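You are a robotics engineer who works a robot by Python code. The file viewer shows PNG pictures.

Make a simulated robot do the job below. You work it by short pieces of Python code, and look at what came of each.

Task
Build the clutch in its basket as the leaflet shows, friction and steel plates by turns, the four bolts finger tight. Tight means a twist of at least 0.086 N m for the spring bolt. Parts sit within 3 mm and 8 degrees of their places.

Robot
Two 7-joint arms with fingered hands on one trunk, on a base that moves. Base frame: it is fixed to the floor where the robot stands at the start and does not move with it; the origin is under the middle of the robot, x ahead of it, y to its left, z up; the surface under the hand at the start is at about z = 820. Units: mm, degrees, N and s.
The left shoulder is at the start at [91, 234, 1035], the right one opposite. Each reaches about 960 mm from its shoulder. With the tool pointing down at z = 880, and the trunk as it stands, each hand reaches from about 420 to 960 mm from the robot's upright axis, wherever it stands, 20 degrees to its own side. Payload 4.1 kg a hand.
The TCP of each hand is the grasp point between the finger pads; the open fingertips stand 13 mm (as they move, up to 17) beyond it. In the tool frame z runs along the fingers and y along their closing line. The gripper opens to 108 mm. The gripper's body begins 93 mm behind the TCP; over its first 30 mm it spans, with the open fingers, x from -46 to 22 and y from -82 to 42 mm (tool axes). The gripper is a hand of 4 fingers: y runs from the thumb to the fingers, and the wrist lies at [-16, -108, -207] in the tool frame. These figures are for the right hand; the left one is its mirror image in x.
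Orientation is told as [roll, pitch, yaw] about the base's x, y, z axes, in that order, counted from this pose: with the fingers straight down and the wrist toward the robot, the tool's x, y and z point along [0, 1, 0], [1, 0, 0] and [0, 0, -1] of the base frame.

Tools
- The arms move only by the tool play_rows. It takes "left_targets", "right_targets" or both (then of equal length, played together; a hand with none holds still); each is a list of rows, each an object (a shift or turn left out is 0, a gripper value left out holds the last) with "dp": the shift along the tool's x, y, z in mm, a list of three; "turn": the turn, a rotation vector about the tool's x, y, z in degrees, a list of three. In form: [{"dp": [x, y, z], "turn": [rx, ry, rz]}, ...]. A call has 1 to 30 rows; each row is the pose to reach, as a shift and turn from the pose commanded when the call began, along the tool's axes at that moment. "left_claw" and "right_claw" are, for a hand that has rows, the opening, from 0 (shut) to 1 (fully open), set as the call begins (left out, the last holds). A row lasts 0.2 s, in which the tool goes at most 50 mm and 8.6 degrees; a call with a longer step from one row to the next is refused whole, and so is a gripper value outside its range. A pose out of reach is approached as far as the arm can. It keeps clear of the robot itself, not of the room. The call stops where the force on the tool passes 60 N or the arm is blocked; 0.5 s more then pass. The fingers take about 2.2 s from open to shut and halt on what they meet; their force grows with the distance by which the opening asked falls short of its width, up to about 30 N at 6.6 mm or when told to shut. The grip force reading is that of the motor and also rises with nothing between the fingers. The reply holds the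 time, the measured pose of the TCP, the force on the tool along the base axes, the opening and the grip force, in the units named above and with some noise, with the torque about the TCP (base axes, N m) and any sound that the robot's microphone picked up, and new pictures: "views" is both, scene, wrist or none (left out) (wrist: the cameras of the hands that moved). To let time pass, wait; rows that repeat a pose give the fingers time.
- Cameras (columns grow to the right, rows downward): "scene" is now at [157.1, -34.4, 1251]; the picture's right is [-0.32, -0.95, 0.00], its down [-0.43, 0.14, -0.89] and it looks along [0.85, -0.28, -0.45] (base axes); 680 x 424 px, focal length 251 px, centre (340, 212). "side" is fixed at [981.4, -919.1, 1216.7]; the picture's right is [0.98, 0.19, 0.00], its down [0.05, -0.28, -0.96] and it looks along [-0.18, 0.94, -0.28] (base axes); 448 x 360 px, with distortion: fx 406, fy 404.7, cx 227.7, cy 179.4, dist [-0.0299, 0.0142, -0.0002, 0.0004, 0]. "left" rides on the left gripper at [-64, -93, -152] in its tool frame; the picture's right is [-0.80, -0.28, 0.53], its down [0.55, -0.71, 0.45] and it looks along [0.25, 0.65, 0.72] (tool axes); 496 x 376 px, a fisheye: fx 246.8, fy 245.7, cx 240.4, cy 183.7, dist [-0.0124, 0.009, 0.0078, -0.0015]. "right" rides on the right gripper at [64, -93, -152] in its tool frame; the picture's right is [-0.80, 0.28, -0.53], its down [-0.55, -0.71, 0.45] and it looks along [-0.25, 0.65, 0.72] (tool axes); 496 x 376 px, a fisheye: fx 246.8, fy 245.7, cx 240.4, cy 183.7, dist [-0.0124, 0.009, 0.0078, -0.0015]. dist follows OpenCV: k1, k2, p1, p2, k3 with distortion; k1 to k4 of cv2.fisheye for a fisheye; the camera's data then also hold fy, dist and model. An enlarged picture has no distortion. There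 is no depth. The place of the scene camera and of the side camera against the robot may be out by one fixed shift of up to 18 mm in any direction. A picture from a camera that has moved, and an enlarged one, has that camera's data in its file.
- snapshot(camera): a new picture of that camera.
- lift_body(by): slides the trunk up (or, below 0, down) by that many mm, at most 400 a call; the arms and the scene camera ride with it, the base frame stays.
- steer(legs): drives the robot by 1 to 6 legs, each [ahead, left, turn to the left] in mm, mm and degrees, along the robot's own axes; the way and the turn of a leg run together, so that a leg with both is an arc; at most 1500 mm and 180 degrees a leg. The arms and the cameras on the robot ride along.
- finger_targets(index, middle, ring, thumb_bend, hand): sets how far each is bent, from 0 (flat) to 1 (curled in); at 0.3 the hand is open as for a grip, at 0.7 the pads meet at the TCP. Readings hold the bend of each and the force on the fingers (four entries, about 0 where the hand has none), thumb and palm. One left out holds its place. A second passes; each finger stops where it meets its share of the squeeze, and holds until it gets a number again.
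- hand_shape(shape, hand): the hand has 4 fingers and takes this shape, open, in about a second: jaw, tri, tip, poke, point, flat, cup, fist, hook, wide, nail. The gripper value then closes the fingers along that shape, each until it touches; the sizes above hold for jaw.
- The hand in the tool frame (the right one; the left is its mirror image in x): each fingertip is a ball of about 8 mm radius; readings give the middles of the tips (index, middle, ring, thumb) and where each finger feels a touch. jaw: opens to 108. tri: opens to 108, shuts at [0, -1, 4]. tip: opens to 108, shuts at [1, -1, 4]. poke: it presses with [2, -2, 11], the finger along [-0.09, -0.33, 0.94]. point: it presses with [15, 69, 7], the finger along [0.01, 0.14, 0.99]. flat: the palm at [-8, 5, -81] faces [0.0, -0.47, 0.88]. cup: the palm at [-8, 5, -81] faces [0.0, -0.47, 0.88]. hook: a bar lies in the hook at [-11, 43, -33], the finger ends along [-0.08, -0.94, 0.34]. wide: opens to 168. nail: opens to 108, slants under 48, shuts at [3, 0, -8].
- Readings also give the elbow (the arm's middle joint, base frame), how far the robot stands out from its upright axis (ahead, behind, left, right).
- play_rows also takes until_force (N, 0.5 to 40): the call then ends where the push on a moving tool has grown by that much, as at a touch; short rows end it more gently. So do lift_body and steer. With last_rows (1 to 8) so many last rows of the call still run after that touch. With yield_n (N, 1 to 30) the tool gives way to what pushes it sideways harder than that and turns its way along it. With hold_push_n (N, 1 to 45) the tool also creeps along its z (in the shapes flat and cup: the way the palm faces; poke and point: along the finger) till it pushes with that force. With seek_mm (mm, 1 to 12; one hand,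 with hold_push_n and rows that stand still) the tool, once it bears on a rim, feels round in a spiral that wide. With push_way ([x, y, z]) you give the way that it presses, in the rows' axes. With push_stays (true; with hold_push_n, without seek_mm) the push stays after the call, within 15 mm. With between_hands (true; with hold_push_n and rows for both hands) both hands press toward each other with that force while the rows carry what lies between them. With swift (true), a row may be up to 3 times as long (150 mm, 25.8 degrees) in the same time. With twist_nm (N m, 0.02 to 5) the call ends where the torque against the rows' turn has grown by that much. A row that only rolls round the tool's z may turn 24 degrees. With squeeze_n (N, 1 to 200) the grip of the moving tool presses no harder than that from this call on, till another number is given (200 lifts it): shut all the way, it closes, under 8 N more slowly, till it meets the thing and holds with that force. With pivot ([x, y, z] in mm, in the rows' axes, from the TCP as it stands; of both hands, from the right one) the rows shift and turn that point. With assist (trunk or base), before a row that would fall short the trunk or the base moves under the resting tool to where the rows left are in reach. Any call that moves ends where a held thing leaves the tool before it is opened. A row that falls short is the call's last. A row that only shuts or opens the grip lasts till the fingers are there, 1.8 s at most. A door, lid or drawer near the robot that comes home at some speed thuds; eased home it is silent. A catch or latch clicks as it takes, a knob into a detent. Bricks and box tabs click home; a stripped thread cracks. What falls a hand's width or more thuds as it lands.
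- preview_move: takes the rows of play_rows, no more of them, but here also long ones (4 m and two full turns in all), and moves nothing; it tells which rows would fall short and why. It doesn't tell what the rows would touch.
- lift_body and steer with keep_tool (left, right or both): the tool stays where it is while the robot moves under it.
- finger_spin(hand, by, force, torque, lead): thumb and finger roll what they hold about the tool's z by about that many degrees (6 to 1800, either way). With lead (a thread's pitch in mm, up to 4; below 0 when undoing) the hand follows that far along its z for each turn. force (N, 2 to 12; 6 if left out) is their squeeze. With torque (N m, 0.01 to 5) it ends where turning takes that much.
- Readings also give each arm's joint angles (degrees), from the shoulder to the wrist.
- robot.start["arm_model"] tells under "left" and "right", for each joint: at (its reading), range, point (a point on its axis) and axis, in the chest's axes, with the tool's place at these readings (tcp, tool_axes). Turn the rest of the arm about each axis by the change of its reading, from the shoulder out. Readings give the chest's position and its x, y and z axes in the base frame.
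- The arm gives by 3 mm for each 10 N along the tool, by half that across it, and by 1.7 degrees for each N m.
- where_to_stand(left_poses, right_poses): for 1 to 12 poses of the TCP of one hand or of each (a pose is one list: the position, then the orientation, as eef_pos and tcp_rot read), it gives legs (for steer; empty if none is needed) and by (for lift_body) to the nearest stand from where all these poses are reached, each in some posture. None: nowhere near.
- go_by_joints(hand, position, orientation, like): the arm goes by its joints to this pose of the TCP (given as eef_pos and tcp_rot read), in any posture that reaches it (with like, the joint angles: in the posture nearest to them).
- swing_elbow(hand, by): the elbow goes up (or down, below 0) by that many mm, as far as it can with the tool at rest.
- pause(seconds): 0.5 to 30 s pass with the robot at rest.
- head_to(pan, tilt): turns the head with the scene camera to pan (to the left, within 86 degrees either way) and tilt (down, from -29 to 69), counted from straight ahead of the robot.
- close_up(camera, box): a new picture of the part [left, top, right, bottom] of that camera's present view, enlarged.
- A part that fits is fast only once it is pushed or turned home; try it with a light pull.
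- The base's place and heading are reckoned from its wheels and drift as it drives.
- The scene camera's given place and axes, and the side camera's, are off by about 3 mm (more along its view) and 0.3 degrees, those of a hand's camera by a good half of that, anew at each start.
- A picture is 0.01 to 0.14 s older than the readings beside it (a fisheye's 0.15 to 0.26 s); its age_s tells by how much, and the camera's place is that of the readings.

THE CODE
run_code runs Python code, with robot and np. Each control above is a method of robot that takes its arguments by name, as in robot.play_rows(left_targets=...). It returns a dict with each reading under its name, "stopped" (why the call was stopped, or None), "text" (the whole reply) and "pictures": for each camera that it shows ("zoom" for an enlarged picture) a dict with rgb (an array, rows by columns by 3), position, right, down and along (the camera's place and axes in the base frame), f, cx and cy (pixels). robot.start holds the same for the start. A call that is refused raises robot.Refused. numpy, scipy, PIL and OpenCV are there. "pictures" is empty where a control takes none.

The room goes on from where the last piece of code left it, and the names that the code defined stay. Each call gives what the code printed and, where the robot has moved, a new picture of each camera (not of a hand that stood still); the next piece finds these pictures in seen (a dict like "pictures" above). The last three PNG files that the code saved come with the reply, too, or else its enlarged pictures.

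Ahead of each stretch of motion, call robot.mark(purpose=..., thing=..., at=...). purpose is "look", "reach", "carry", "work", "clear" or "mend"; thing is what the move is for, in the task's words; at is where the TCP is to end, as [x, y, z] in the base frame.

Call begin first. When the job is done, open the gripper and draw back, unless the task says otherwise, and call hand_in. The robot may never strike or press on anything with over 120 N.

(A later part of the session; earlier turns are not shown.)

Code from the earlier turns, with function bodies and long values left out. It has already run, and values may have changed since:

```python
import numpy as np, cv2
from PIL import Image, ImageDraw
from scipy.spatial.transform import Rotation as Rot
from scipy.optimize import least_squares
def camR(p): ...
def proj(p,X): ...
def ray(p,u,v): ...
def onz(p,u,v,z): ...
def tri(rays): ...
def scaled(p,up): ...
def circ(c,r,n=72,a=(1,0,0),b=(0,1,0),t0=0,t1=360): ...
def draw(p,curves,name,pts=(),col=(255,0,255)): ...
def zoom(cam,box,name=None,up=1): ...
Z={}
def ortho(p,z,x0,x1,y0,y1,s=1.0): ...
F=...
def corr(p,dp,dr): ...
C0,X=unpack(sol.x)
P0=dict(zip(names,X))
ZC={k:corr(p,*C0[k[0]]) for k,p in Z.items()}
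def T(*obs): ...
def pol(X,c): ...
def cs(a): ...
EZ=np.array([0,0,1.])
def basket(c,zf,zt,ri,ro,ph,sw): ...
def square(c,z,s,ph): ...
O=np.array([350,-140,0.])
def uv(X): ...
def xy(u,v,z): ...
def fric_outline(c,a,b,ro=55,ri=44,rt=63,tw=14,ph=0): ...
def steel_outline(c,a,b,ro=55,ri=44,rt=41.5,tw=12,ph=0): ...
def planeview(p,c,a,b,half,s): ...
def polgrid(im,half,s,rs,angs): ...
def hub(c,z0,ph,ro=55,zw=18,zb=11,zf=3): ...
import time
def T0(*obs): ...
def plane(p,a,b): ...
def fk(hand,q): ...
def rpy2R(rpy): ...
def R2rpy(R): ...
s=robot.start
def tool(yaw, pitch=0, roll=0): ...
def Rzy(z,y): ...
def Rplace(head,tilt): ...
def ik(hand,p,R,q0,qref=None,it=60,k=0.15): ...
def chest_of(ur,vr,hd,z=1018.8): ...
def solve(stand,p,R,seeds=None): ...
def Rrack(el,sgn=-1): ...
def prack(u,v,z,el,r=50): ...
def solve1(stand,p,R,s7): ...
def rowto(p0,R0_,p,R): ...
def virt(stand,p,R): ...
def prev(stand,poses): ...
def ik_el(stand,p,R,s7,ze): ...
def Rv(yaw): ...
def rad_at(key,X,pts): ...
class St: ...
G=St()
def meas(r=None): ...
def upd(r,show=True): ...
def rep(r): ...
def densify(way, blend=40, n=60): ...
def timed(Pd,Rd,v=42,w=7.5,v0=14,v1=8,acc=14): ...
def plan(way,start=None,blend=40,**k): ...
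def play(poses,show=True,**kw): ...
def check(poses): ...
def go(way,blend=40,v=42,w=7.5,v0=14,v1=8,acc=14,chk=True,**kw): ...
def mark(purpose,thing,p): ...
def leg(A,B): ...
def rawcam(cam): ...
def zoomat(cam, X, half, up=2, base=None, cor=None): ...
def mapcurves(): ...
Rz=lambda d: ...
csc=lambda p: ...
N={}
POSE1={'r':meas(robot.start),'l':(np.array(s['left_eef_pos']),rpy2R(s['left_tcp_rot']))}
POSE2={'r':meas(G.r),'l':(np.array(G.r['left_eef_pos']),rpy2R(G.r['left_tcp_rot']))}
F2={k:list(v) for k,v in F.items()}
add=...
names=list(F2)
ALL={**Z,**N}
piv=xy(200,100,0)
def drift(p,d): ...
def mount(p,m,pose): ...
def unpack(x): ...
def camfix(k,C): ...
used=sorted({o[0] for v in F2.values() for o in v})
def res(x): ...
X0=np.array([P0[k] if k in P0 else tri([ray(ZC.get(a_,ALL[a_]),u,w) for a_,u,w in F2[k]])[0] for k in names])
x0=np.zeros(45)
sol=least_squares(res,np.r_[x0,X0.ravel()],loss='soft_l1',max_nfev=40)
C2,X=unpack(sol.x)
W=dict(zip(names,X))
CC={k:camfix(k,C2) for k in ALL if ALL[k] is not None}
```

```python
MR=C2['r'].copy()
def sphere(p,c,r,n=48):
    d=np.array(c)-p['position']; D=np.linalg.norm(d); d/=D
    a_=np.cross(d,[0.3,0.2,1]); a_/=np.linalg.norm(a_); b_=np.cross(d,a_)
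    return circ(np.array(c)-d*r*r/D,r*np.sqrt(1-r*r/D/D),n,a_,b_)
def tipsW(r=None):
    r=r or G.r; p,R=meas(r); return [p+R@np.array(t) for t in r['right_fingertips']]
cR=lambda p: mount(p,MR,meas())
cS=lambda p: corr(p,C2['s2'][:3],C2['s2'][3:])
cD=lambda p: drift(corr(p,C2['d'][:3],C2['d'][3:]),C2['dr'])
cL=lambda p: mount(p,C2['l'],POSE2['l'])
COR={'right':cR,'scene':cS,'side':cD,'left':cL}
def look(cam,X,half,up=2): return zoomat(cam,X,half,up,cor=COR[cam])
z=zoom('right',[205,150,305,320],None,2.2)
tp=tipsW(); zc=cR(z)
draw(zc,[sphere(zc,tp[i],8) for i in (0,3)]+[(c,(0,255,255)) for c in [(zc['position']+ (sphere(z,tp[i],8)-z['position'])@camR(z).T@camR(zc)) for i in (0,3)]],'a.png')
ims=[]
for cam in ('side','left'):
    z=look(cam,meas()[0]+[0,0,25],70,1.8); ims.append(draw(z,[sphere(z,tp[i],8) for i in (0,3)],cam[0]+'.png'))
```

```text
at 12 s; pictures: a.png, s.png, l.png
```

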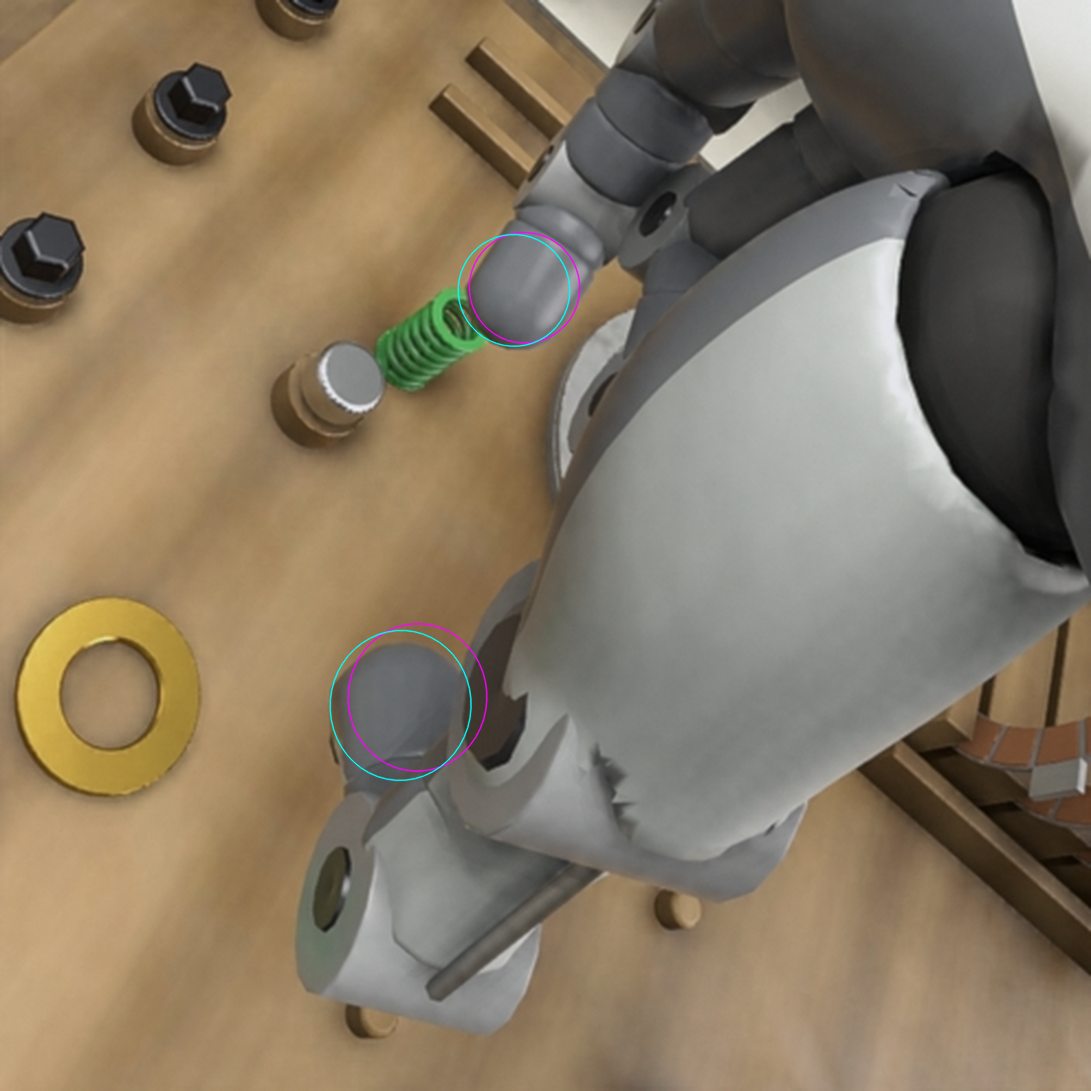

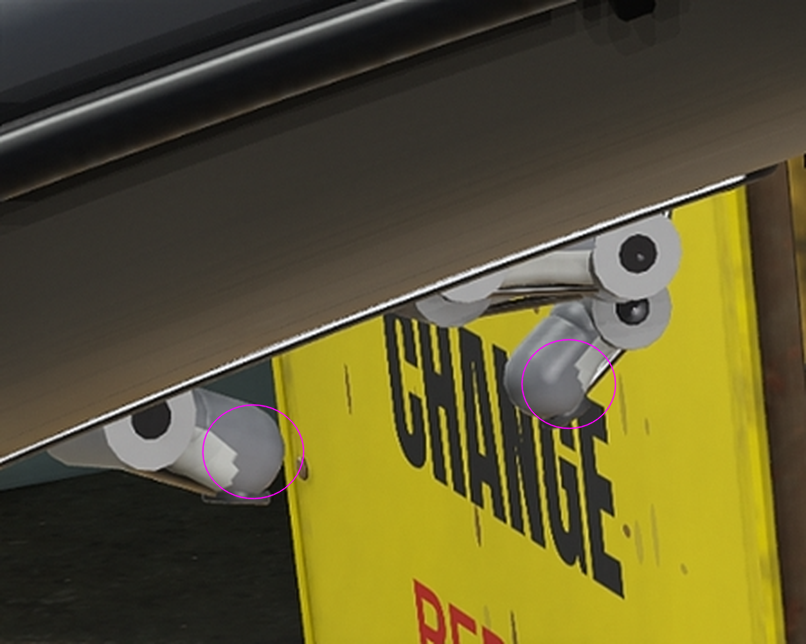

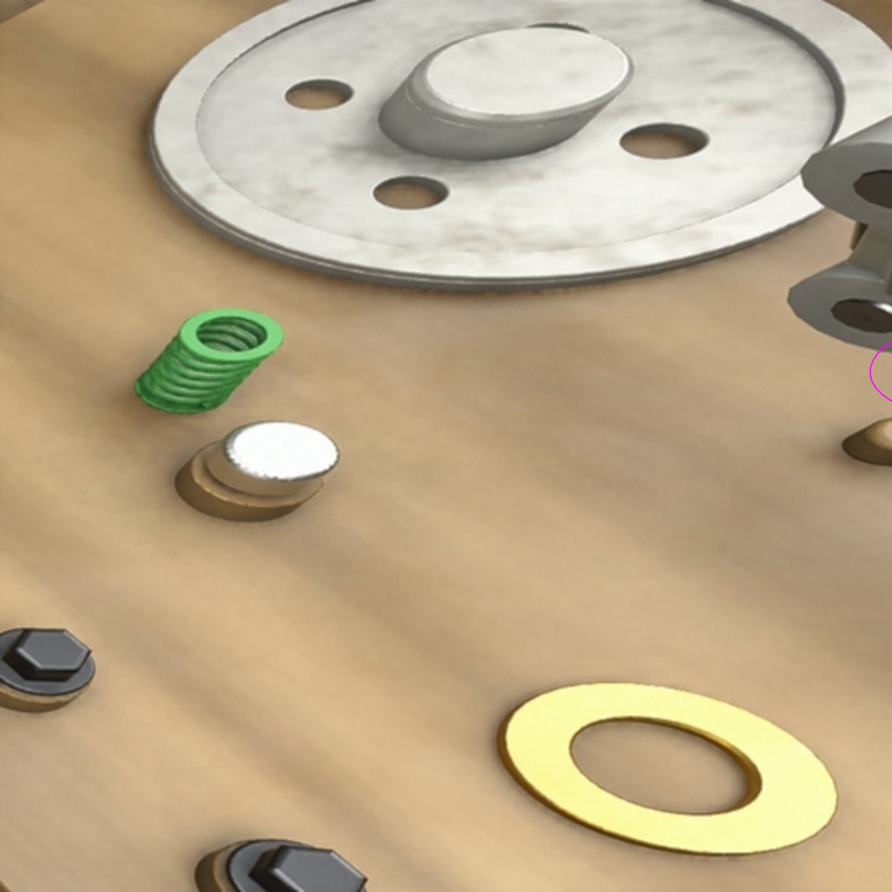

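```python
ALL['r_tip']=zoom('right',[205,150,305,320],None,2.2)
b_=rawcam('side'); 
def zoombox(cam,X,half,b):
    bb=COR[cam](b); c=proj(bb,X)[0]; h,w=b['rgb'].shape[:2]; R=camR(bb)
    e=np.abs(proj(bb,[np.array(X)+half*R[0],np.array(X)+half*R[1]])-c).max(); hy=e*(h/w if cam not in('right','left') else 1)
    return [max(0,c[0]-e),max(0,c[1]-hy),min(w,c[0]+e),min(h,c[1]+hy)]
Z['d_tip']=ALL['d_tip']=zoom('side',zoombox('side',meas()[0]+[0,0,25],70,b_),None,1.8)
ALL['d_hand']=Z['d_hand']; ALL['s_hand']=Z['s_hand']
tp1=tipsW(robot.start); tp2=tipsW()
TIP=[('r_tip',tp2[0],520,293,2,2),('r_tip',tp2[3],402,708,3,2),('d_tip',tp2[0],548,380,2,2),('d_tip',tp2[3],240,447,2,2),
('s_hand',tp1[0],481,699,2,1),('s_hand',tp1[1],526,697,2,1),('s_hand',tp1[2],570,681,2,1),('d_hand',tp1[3],314,757,3,1)]
used=sorted({o[0] for v in F2.values() for o in v}|{t[0] for t in TIP})
def res(x):
    C,X=unpack(x); ZZ={k:camfix(k,C) for k in used}; r=[]
    for k,P in zip(names,X):
        for a_,u,w in F2[k]: r+=list(proj(ZZ[a_],P)[0]-[u,w])
    for k,P,u,w,sg,ep in TIP:
        if ep==1: P=Rz(C['dr'][2])@(P-piv)+piv+[C['dr'][0],C['dr'][1],0]; sg*=2
        r+=list((proj(ZZ[k],P)[0]-[u,w])/sg)
    for c,sg in (('r',(1.3,.15)),('l',(2,.25)),('s1',(10,.3)),('d',(10,.3)),('s2',(10,.3)),('r1',(1,.2)),('r2',(.2,.05))):
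        r+=list(C[c][:3]/sg[0])+list(C[c][3:]/sg[1])
    zb=X[[names.index(k) for k in ('b1','b2','b3','b4')],2]; zs=X[[names.index(k) for k in ('sprL','sprM','sprN','sprF')],2]; zr=X[[names.index(k) for k in ('redNR','redFR')],2]
    r+=list((zb-zb.mean())/.3)+list((zs-zs.mean())/.3)
    return np.array(r)
sol=least_squares(res,sol.x,loss='soft_l1',max_nfev=40)
C2,X=unpack(sol.x); print(C2,np.sqrt(np.mean(sol.fun**2)))
Wold=W; W=dict(zip(names,X)); CC={k:camfix(k,C2) for k in ALL if ALL[k] is not None}; MR=C2['r']+C2['r2']
for k in names: print(k,W[k],W[k]-Wold[k])
for k,P,u,w,sg,ep in TIP:
    if ep==1: P=Rz(C2['dr'][2])@(P-piv)+piv+[C2['dr'][0],C2['dr'][1],0]
    print(k,proj(CC[k],P)[0]-[u,w])
```

```text
{'dr': array([2.73, 3.1 , 1.23]), 'r': array([ 1.41,  0.05,  0.06,  0.01, -0.14,  0.07]), 'l': array([ 0.22,  0.26,  0.43,  0.34, -0.18,  0.06]), 's1': array([ 7.81, -1.43, -3.71, -0.11,  0.15, -0.07]), 'd': array([ 7.38, -4.67, -6.58, -0.1 ,  0.27,  0.09]), 's2': array([ 5.77, -4.34, -3.61, -0.11, -0.03,  0.05]), 'r1': array([ 1.24,  2.7 , -0.36,  0.14,  0.01, -0.01]), 'r2': array([-0.01, -0.04,  0.02, -0.01, -0.01,  0.01])} 0.7566742456764389
postA [ 705.47 -276.48  878.1 ] [ 2.94  2.79 -1.43]
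postB [ 738.77 -297.85  877.98] [ 3.09  2.9  -1.44]
postC [ 717.6  -331.13  878.01] [ 3.24  2.72 -1.47]
postD [ 684.35 -309.92  878.09] [ 3.08  2.61 -1.46]
shaft [947.03   9.95 881.24] [ 1.68  4.33 -1.21]
redNR [827.    -9.7  832.53] [ 1.7   3.81 -1.34]
redFR [ 967.76 -110.43  832.22] [ 2.3   4.29 -1.34]
sleeve [ 630.91 -245.84  842.53] [ 2.64  2.53 -1.47]
sprL [586.63  69.75 857.44] [ 0.89  2.88 -1.16]
sprM [590.21 -68.18 857.45] [ 1.6   2.72 -1.26]
sprN [ 453.29 -165.73  857.74] [ 1.93  1.92 -1.54]
sprF [ 556.84 -247.9   857.46] [ 2.52  2.17 -1.44]
push [562.15 -83.84 850.98] [ 1.64  2.57 -1.29]
b1 [563.16  33.61 852.38] [ 1.06  2.73 -1.24]
b2 [527.23 -13.85 852.26] [ 1.23  2.51 -1.22]
b3 [491.04 -61.44 852.38] [ 1.45  2.3  -1.33]
b4 [ 455.49 -109.27  852.34] [ 1.61  2.07 -1.34]
washer [ 511.47 -149.8   832.52] [ 1.93  2.22 -1.43]
peg1 [ 649.35 -199.71  835.48] [ 2.42  2.72 -1.44]
peg2 [ 601.55 -163.59  835.71] [ 2.14  2.57 -1.42]
peg3 [ 565.74 -211.38  835.53] [ 2.35  2.33 -1.49]
ppA [694.13 -70.36 832.55] [ 1.83  3.14 -1.42]
ppB [660.46 -91.53 833.25] [ 1.87  2.97 -1.39]
ppC [ 681.93 -124.93  833.05] [ 2.09  3.   -1.41]
ppD [ 715.04 -103.45  833.2 ] [ 2.05  3.2  -1.41]
r_tip [-1.81  0.2 ]
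r_tip [ 5.   -0.64]
d_tip [4.83 0.13]
d_tip [-4.98  0.04]
s_hand [-2.4   0.16]
s_hand [-2.89 -1.48]
s_hand [-1.85  0.38]
d_hand [-6.75  1.52]
at 12 s; pictures: 066_zoom.png, 068_zoom.png
```

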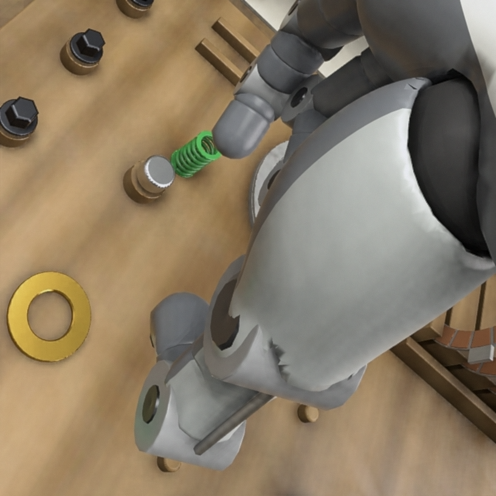

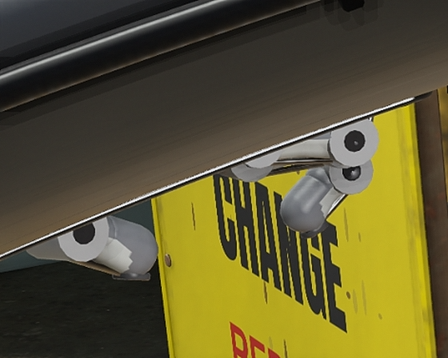

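```python
ks=[k for k in P0]; A_=np.array([P0[k] for k in ks]); B_=np.array([W[k] for k in ks])
so=least_squares(lambda x:((A_-piv)@Rz(x[2]).T+piv+[x[0],x[1],0]-B_)[:,:2].ravel(),[0,0,0]); print(so.x,np.abs(so.fun).max())
O=Rz(so.x[2])@(O-piv)+piv+[so.x[0],so.x[1],0]; a=-38.2+so.x[2]; U=cs(a); V=cs(a+90)
src=open('mot.py').read().replace("+[0,0,38.2]","-[0,0,a]"); open('mot.py','w').write(src); _G=G; exec(src); G=_G
def Rv(yaw): return tool(a+yaw)
for k in W: print(k,uv(W[k]),end='; ')
print()
pw=W['washer'].copy()
mark('reach','thrust washer',[pw[0],pw[1],831])
r=go([(np.array([pw[0],pw[1],850.]),Rv(100))])
tp=tipsW()
z=look('right',pw,45,2); draw(z,[circ(pw,19),circ(pw,10.7)]+[sphere(z,tp[i],8) for i in (0,3)],'a.png')
z=look('side',pw+[0,0,15],60,2); draw(z,[circ(pw,19),circ(pw,10.7)]+[sphere(z,tp[i],8) for i in (0,3)],'b.png');
```

```text
[2.84 3.39 1.21] 0.43116243956103517
postA [363.75 104.69 878.1 ]; postB [403.2  107.66 877.98]; postC [406.32  68.34 878.01]; postD [367.    65.28 878.09]; shaft [384.36 478.82 881.24]; redNR [300.3  390.91 832.53]; redFR [473.34 395.13 832.22]; sleeve [285.76  84.31 842.53]; sprL [ 60.51 309.74 857.44]; sprM [146.36 201.72 857.45]; sprN [ 95.69  41.43 857.74]; sprF [227.84  38.09 857.46]; push [133.36 172.33 850.98]; b1 [ 63.51 266.75 852.38]; b2 [ 63.36 207.23 852.26]; b3 [ 63.09 147.43 852.38]; b4 [ 63.47  87.85 852.34]; washer [132.57  89.16 832.52]; peg1 [272.73 132.25 835.48]; peg2 [212.82 132.33 835.71]; peg3 [212.97  72.62 835.53]; ppA [230.67 262.51 832.55]; ppB [216.52 225.34 833.25]; ppC [253.76 211.58 833.05]; ppD [267.28 248.65 833.2 ]; 
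t 13.3 stop None | uv [131.28  88.93 850.  ] rpy [  0.1    0.   100.09] F [0.5, -0.6, -0.7] M [0.02, 0.01, -0.02] w 47.3 ff [0.1, 0.0, 0.0, 0.0, 0.1, 0.1]
   tips [[0.2, 30.9, -6.8], [-9.7, -3.2, -51.3], [-27.7, -8.7, -59.8], [-1.9, -31.7, -9.0]] q [87.5, 44.4, -66.2, 127.3, -118.3, 95.4, -86.5] elb [ 479.   93. 1080.] chest z 1018.4
   >> right joints allow a turn about the tool's z of: [290.0, -60.0]
at 13 s; pictures: scene, right, side, a.png, b.png
```

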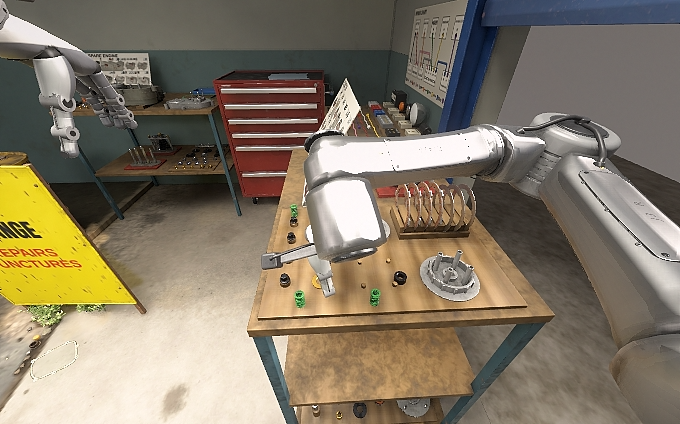

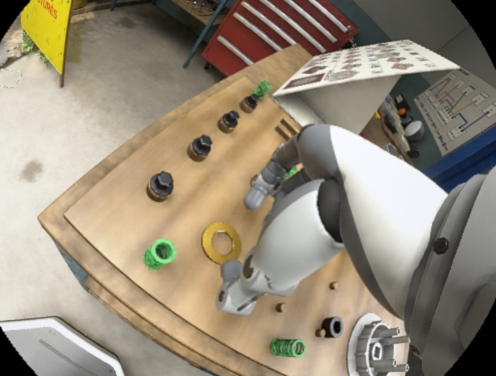

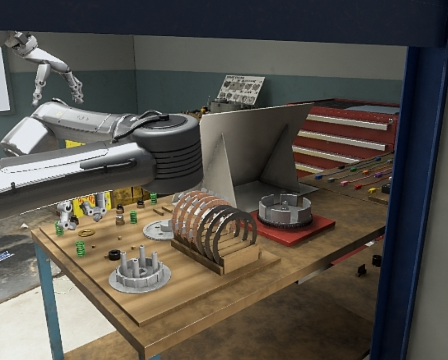

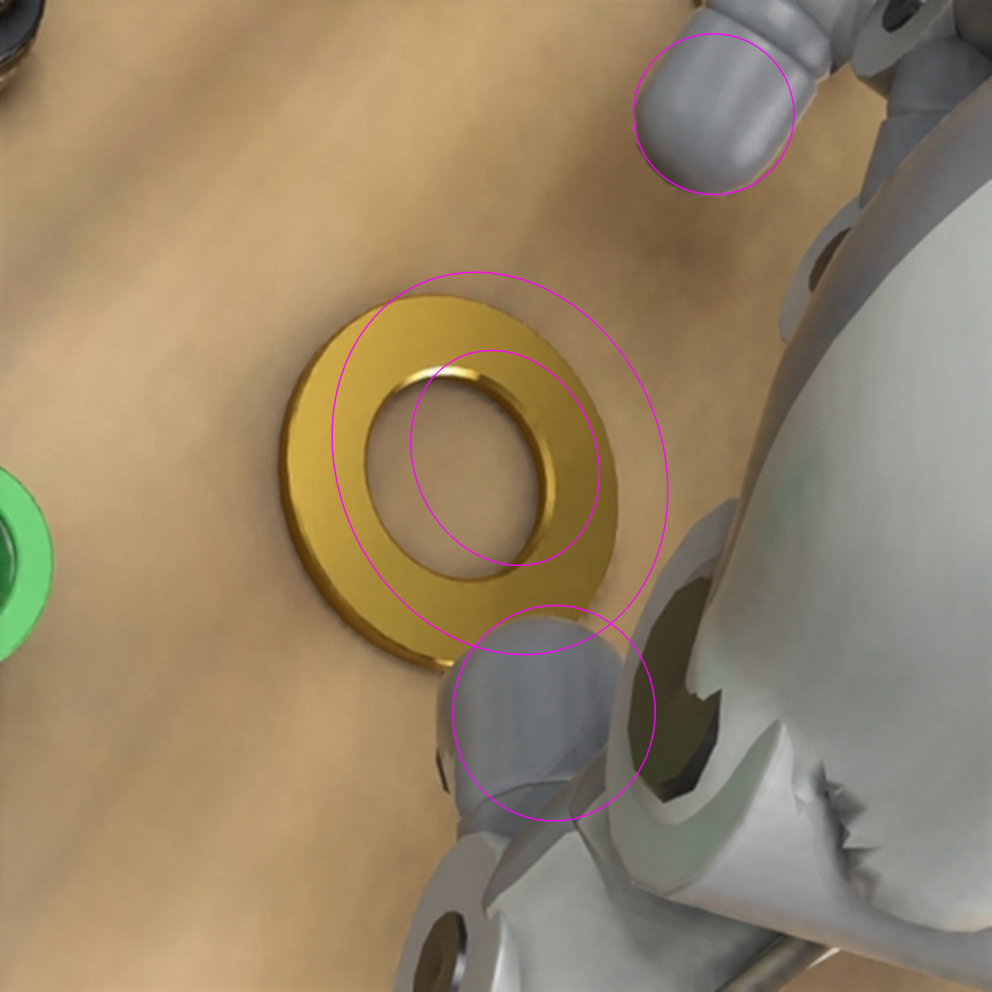

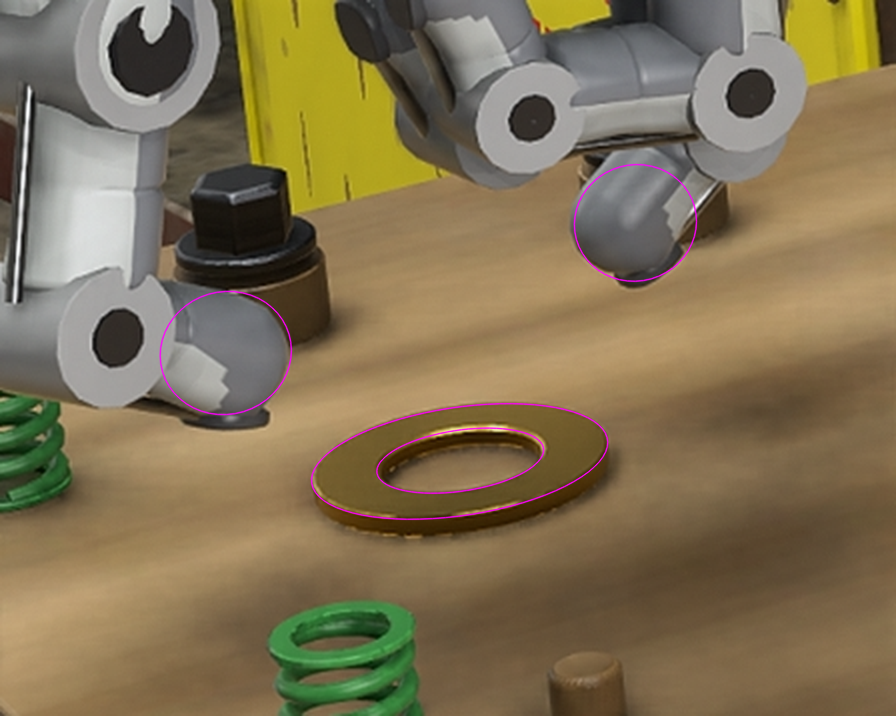

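```python
rr=robot.snapshot(camera='right'); print(rr.keys(), {k:v for k,v in rr['pictures']['right'].items() if k!='rgb'})
z=look('right',pw,45,2); draw(z,[circ(pw,19),circ(pw,10.7)]+[sphere(z,tp[i],8) for i in (0,3)],'a.png')
z=look('scene',pw+[0,0,15],70,2); draw(z,mapcurves()[:0]+[circ(pw,19),circ(pw,10.7)]+[sphere(z,tp[i],8) for i in (0,3)],'b.png');
print(z['age_s'])
```

```text
dict_keys(['stopped', 'text', 'taken', 'pictures']) {'position': array([ 410.2, -202.7, 1001.9]), 'right': array([ 0.84, -0.11,  0.53]), 'down': array([ 0.17, -0.88, -0.45]), 'along': array([ 0.51,  0.47, -0.72]), 'f': 246.8, 'cx': 240.4, 'cy': 183.7, 'fy': 245.7, 'dist': array([-0.01,  0.01,  0.01, -0.  ]), 'model': 'fisheye', 'age_s': 0.228}
0.031
at 13 s; pictures: a.png, b.png
```

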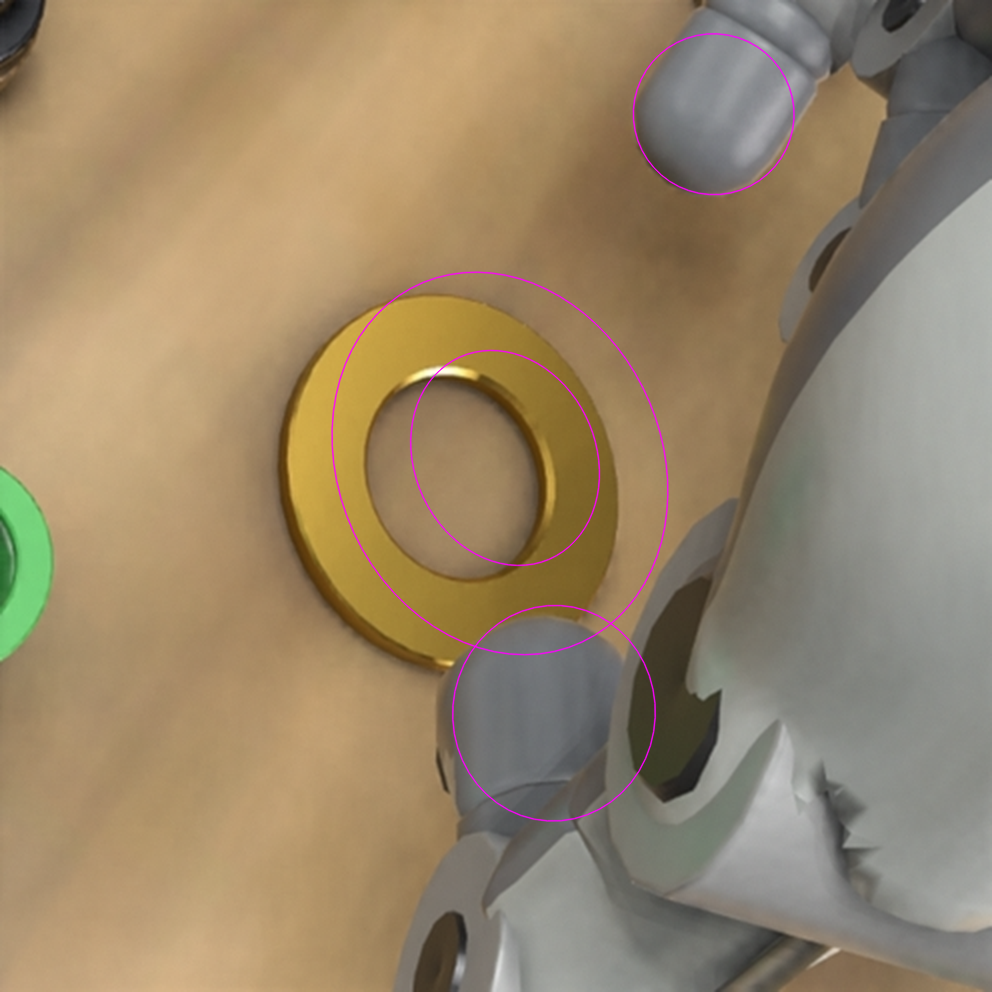

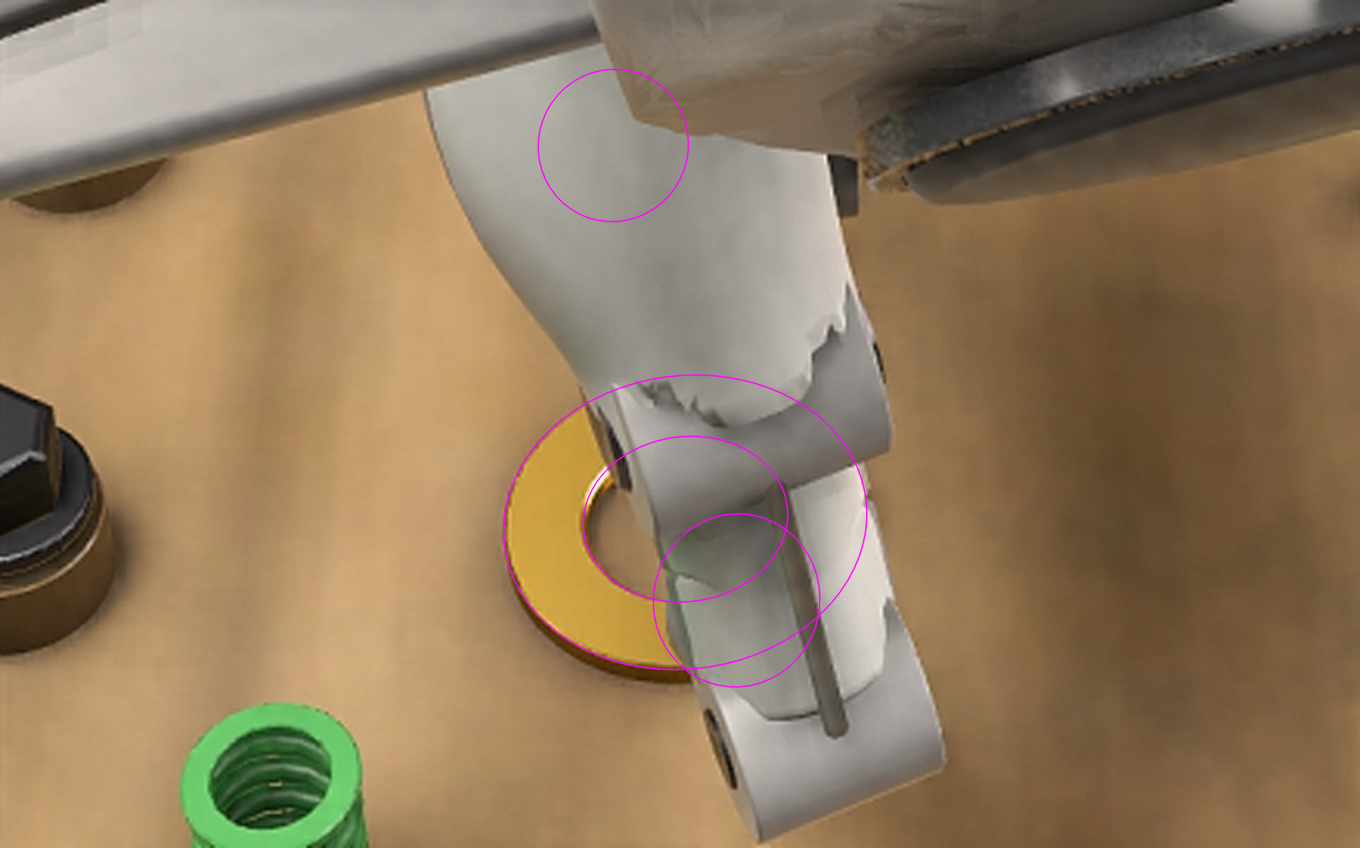

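```python
time.sleep(0.5)
rr=robot.snapshot(camera='right'); print(rr['taken'],rr['text'])
z1=look('right',pw,45,2)
r=upd(robot.pause(seconds=0.5)); tp=tipsW()
z=look('right',pw,45,2); 
ims=[draw(q,[circ(pw,19),circ(pw,10.7)]+[sphere(q,tp[i],8) for i in (0,3)],None) for q in (z1,z)]
Image.fromarray(np.hstack(ims)).resize((1400,700)).save('a.png')
```

```text
taken
t 13.8 stop None | uv [131.48  88.83 850.1 ] rpy [  0.1    0.   100.09] F [-0.2, -0.4, -0.1] M [-0.01, 0.0, 0.0] w 47.3 ff [0.0, 0.1, 0.1, 0.1, 0.0, 0.0]
   tips [[0.2, 30.9, -6.8], [-9.7, -3.2, -51.3], [-27.7, -8.7, -59.8], [-1.9, -31.7, -9.0]] q [87.5, 44.4, -66.2, 127.4, -118.3, 95.4, -86.5] elb [ 479.   93. 1080.] chest z 1018.4
   >> right_mean force: [0.04, 0.27, 0.34]
at 14 s; pictures: scene, side, a.png
```

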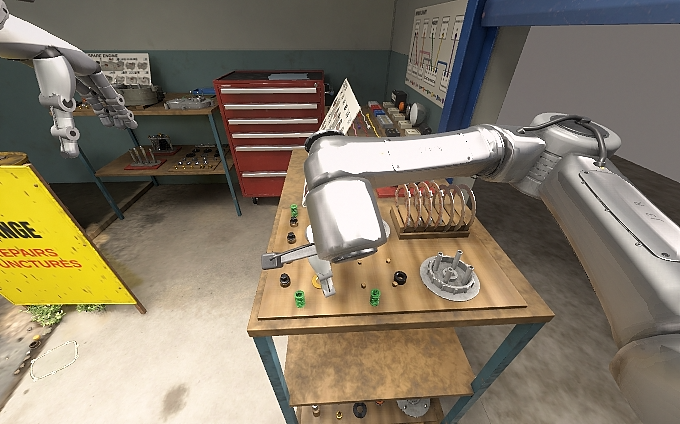

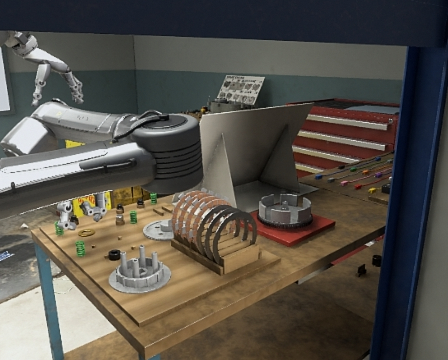

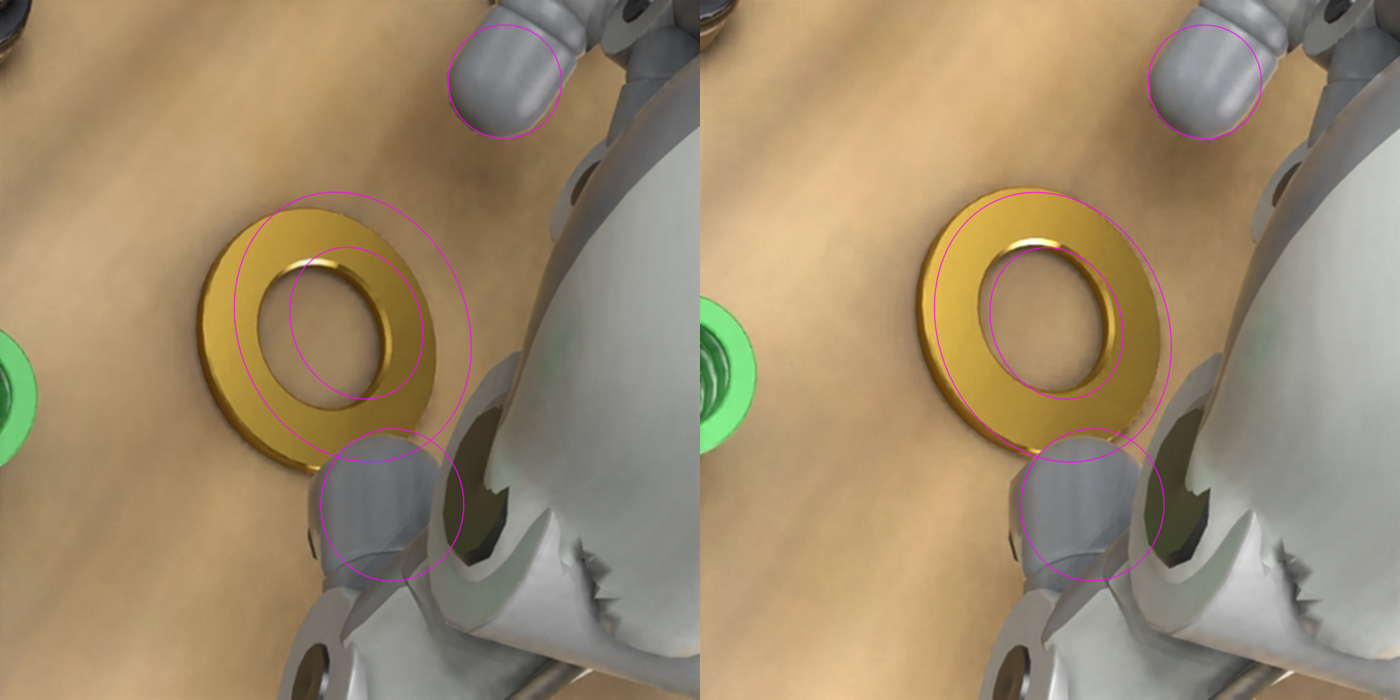

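```python
def hold(n=1): return [G.cmd]*n
def dz(d,n):
    p,R=G.cmd; return [(p+EZ*d*(i+1)/n,R) for i in range(n)]
r=go([(np.array([pw[0],pw[1],834.5]),Rv(100))],v=10,v0=8,v1=4)
r=play(hold(4),hold_push_n=3)
r=play(hold(6),hold_push_n=3,squeeze_n=5,right_claw=0)
print(r['right_finger_force'])
```

```text
t 14.6 stop None | uv [130.5   89.47 833.  ] rpy [  0.1    0.   100.09] F [0.1, -0.2, 1.2] M [-0.03, -0.01, 0.06] w 47.3 ff [0.0, 0.0, 0.0, 0.1, 0.0, 0.0]
   tips [[0.2, 30.9, -6.8], [-9.7, -3.2, -51.3], [-27.7, -8.7, -59.8], [-1.9, -31.7, -9.0]] q [86.2, 43.9, -67.6, 127.6, -120.4, 94.9, -85.9] elb [ 480.   95. 1069.] chest z 1018.4
   >> right joints allow a turn about the tool's z of: [290.0, -60.0]
t 15.7 stop None | uv [130.84  88.85 829.9 ] rpy [  0.1    0.   100.09] F [0.6, -0.1, 1.0] M [0.04, -0.03, 0.02] w 47.5 ff [1.6, 0.0, 0.0, 0.0, 0.1, 0.0]
   tips [[0.8, 31.0, -7.7], [-9.7, -3.2, -51.3], [-27.7, -8.7, -59.8], [-1.9, -31.7, -9.0]] q [85.8, 43.6, -67.9, 127.7, -121.0, 94.9, -85.6] elb [ 478.   95. 1065.] chest z 1018.4
   >> right_mean force: [0.27, 0.1, 0.13] | right_touch: [[4.1, 28.3, 1.9], -, -, -] | right joints allow a turn about the tool's z of: [290.0, -60.0]
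t 17.9 stop None | uv [130.86  88.99 829.9 ] rpy [  0.1   -0.1  100.09] F [-0.2, -0.6, 4.0] M [0.03, 0.01, 0.04] w 29.7 ff [6.0, 0.0, 0.1, 0.0, 4.0, 0.0]
   tips [[1.8, 22.4, -8.2], [-10.3, -3.2, -60.7], [-27.1, -6.3, -68.0], [0.0, -24.3, -8.7]] q [85.8, 43.6, -67.9, 127.7, -121.2, 94.9, -85.6] elb [ 478.   95. 1065.] chest z 1018.4
   >> right_mean force: [0.1, 0.3, 3.18] | right_touch: [[1.1, 18.3, -1.6], -, -, [-1.7, -19.8, -0.7]] | right joints allow a turn about the tool's z of: [290.0, -60.0]
5.5
at 18 s; pictures: scene, right, side
```

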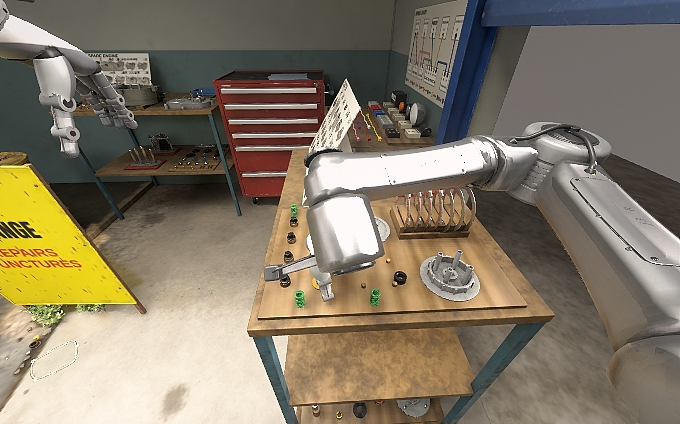

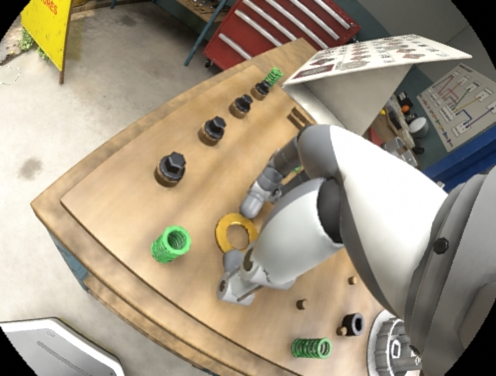

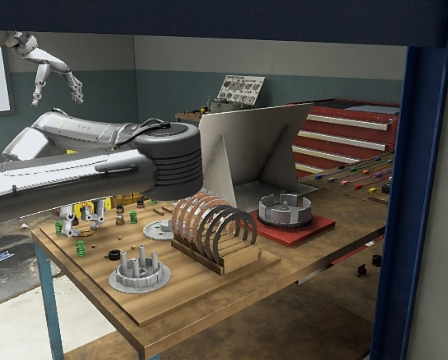

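```python
B=W['shaft'].copy()
mark('carry','thrust washer',[B[0],B[1],855])
r=play(dz(32,4))
tp=tipsW(); p,R=meas()
z=look('right',p,42,1.6); i1=draw(z,[circ(p+R@[0,-.7,-3],19),circ(p+R@[0,-.7,-3],10.7)],None)
z=look('side',p,45,2.2); i2=draw(z,[circ(p+R@[0,-.7,-3],19),circ(p+R@[0,-.7,-3],10.7)],None)
def side_by_side(ims,name,h=700):
    Image.fromarray(np.hstack([cv2.resize(i,(int(i.shape[1]*h/i.shape[0]),h),interpolation=cv2.INTER_AREA) for i in ims])).save(name)
side_by_side([i1,i2],'a.png')
```

```text
t 19.1 stop None | uv [130.2   87.87 861.4 ] rpy [  0.2   -0.1  100.09] F [0.2, 0.4, -0.6] M [0.01, 0.01, 0.01] w 29.2 ff [3.7, 0.0, 0.0, 0.0, 3.8, 0.0]
   tips [[1.6, 22.7, -6.9], [-10.1, -2.8, -62.1], [-26.4, -6.1, -68.7], [0.0, -24.3, -8.7]] q [88.6, 44.7, -65.4, 127.0, -116.8, 95.7, -86.9] elb [ 477.   92. 1086.] chest z 1018.4
   >> right_touch: [[0.4, 17.8, 0.2], -, -, [-2.2, -18.5, -1.3]] | right joints allow a turn about the tool's z of: [290.0, -60.0]
at 19 s; pictures: scene, right, side, a.png
```

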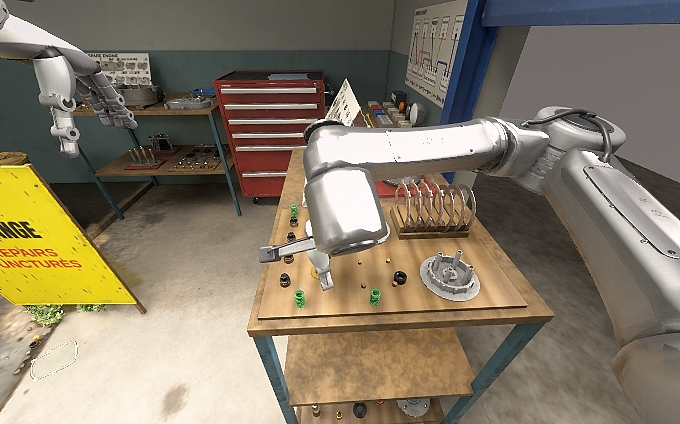

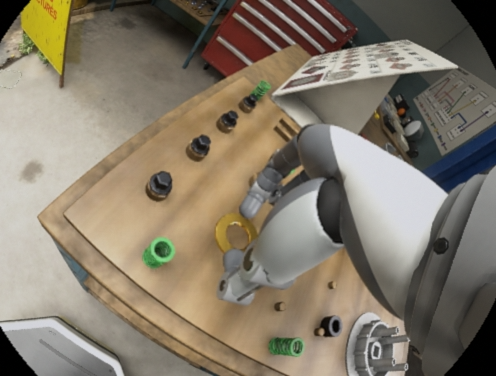

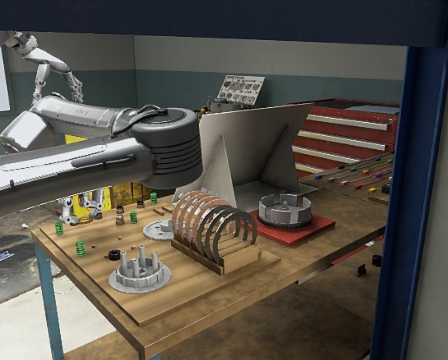

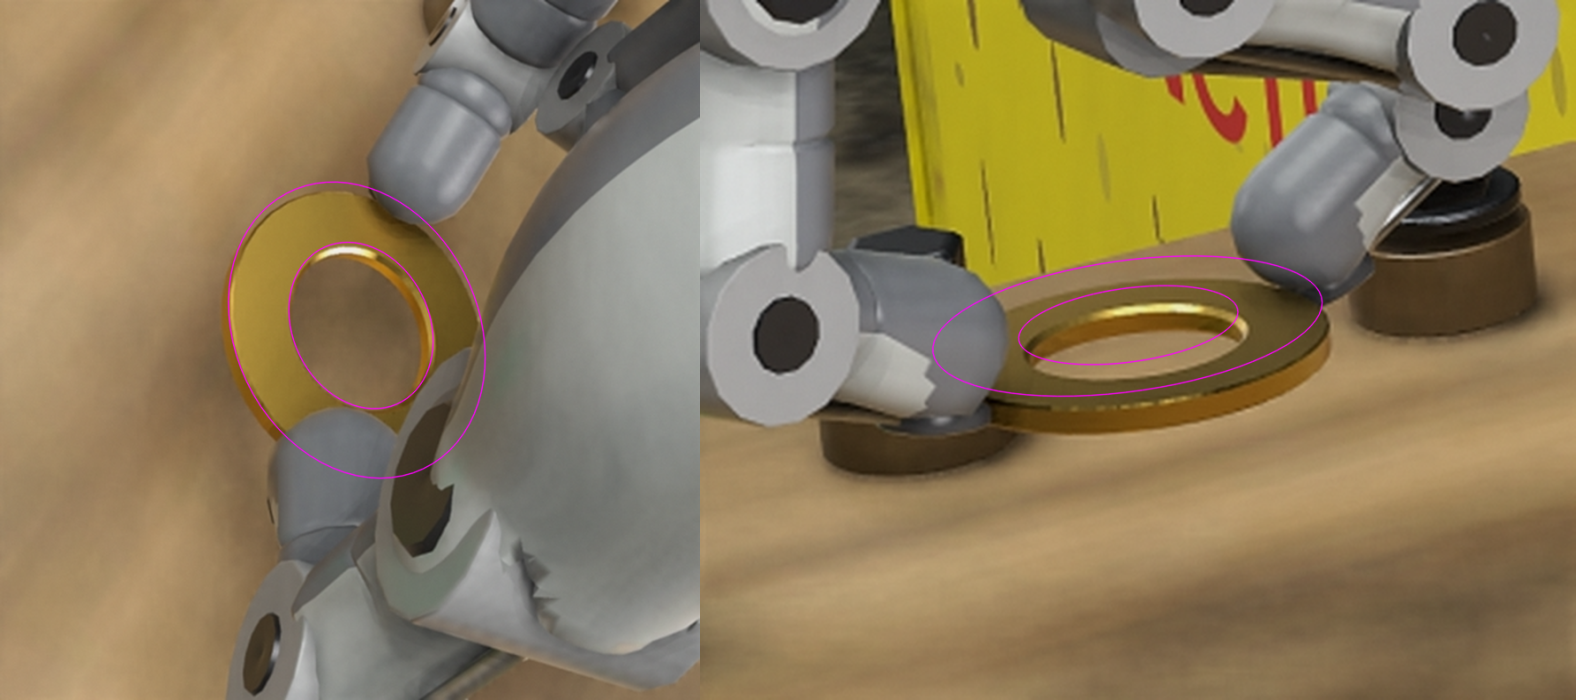

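```python
z=cS(zoom('scene',[430,0,680,156],'a.png',2))
Zd=z
z2=cD(zoom('side',[370,10,448,75],'b.png',2))
```

```text
at 19 s; pictures: a.png, b.png
```

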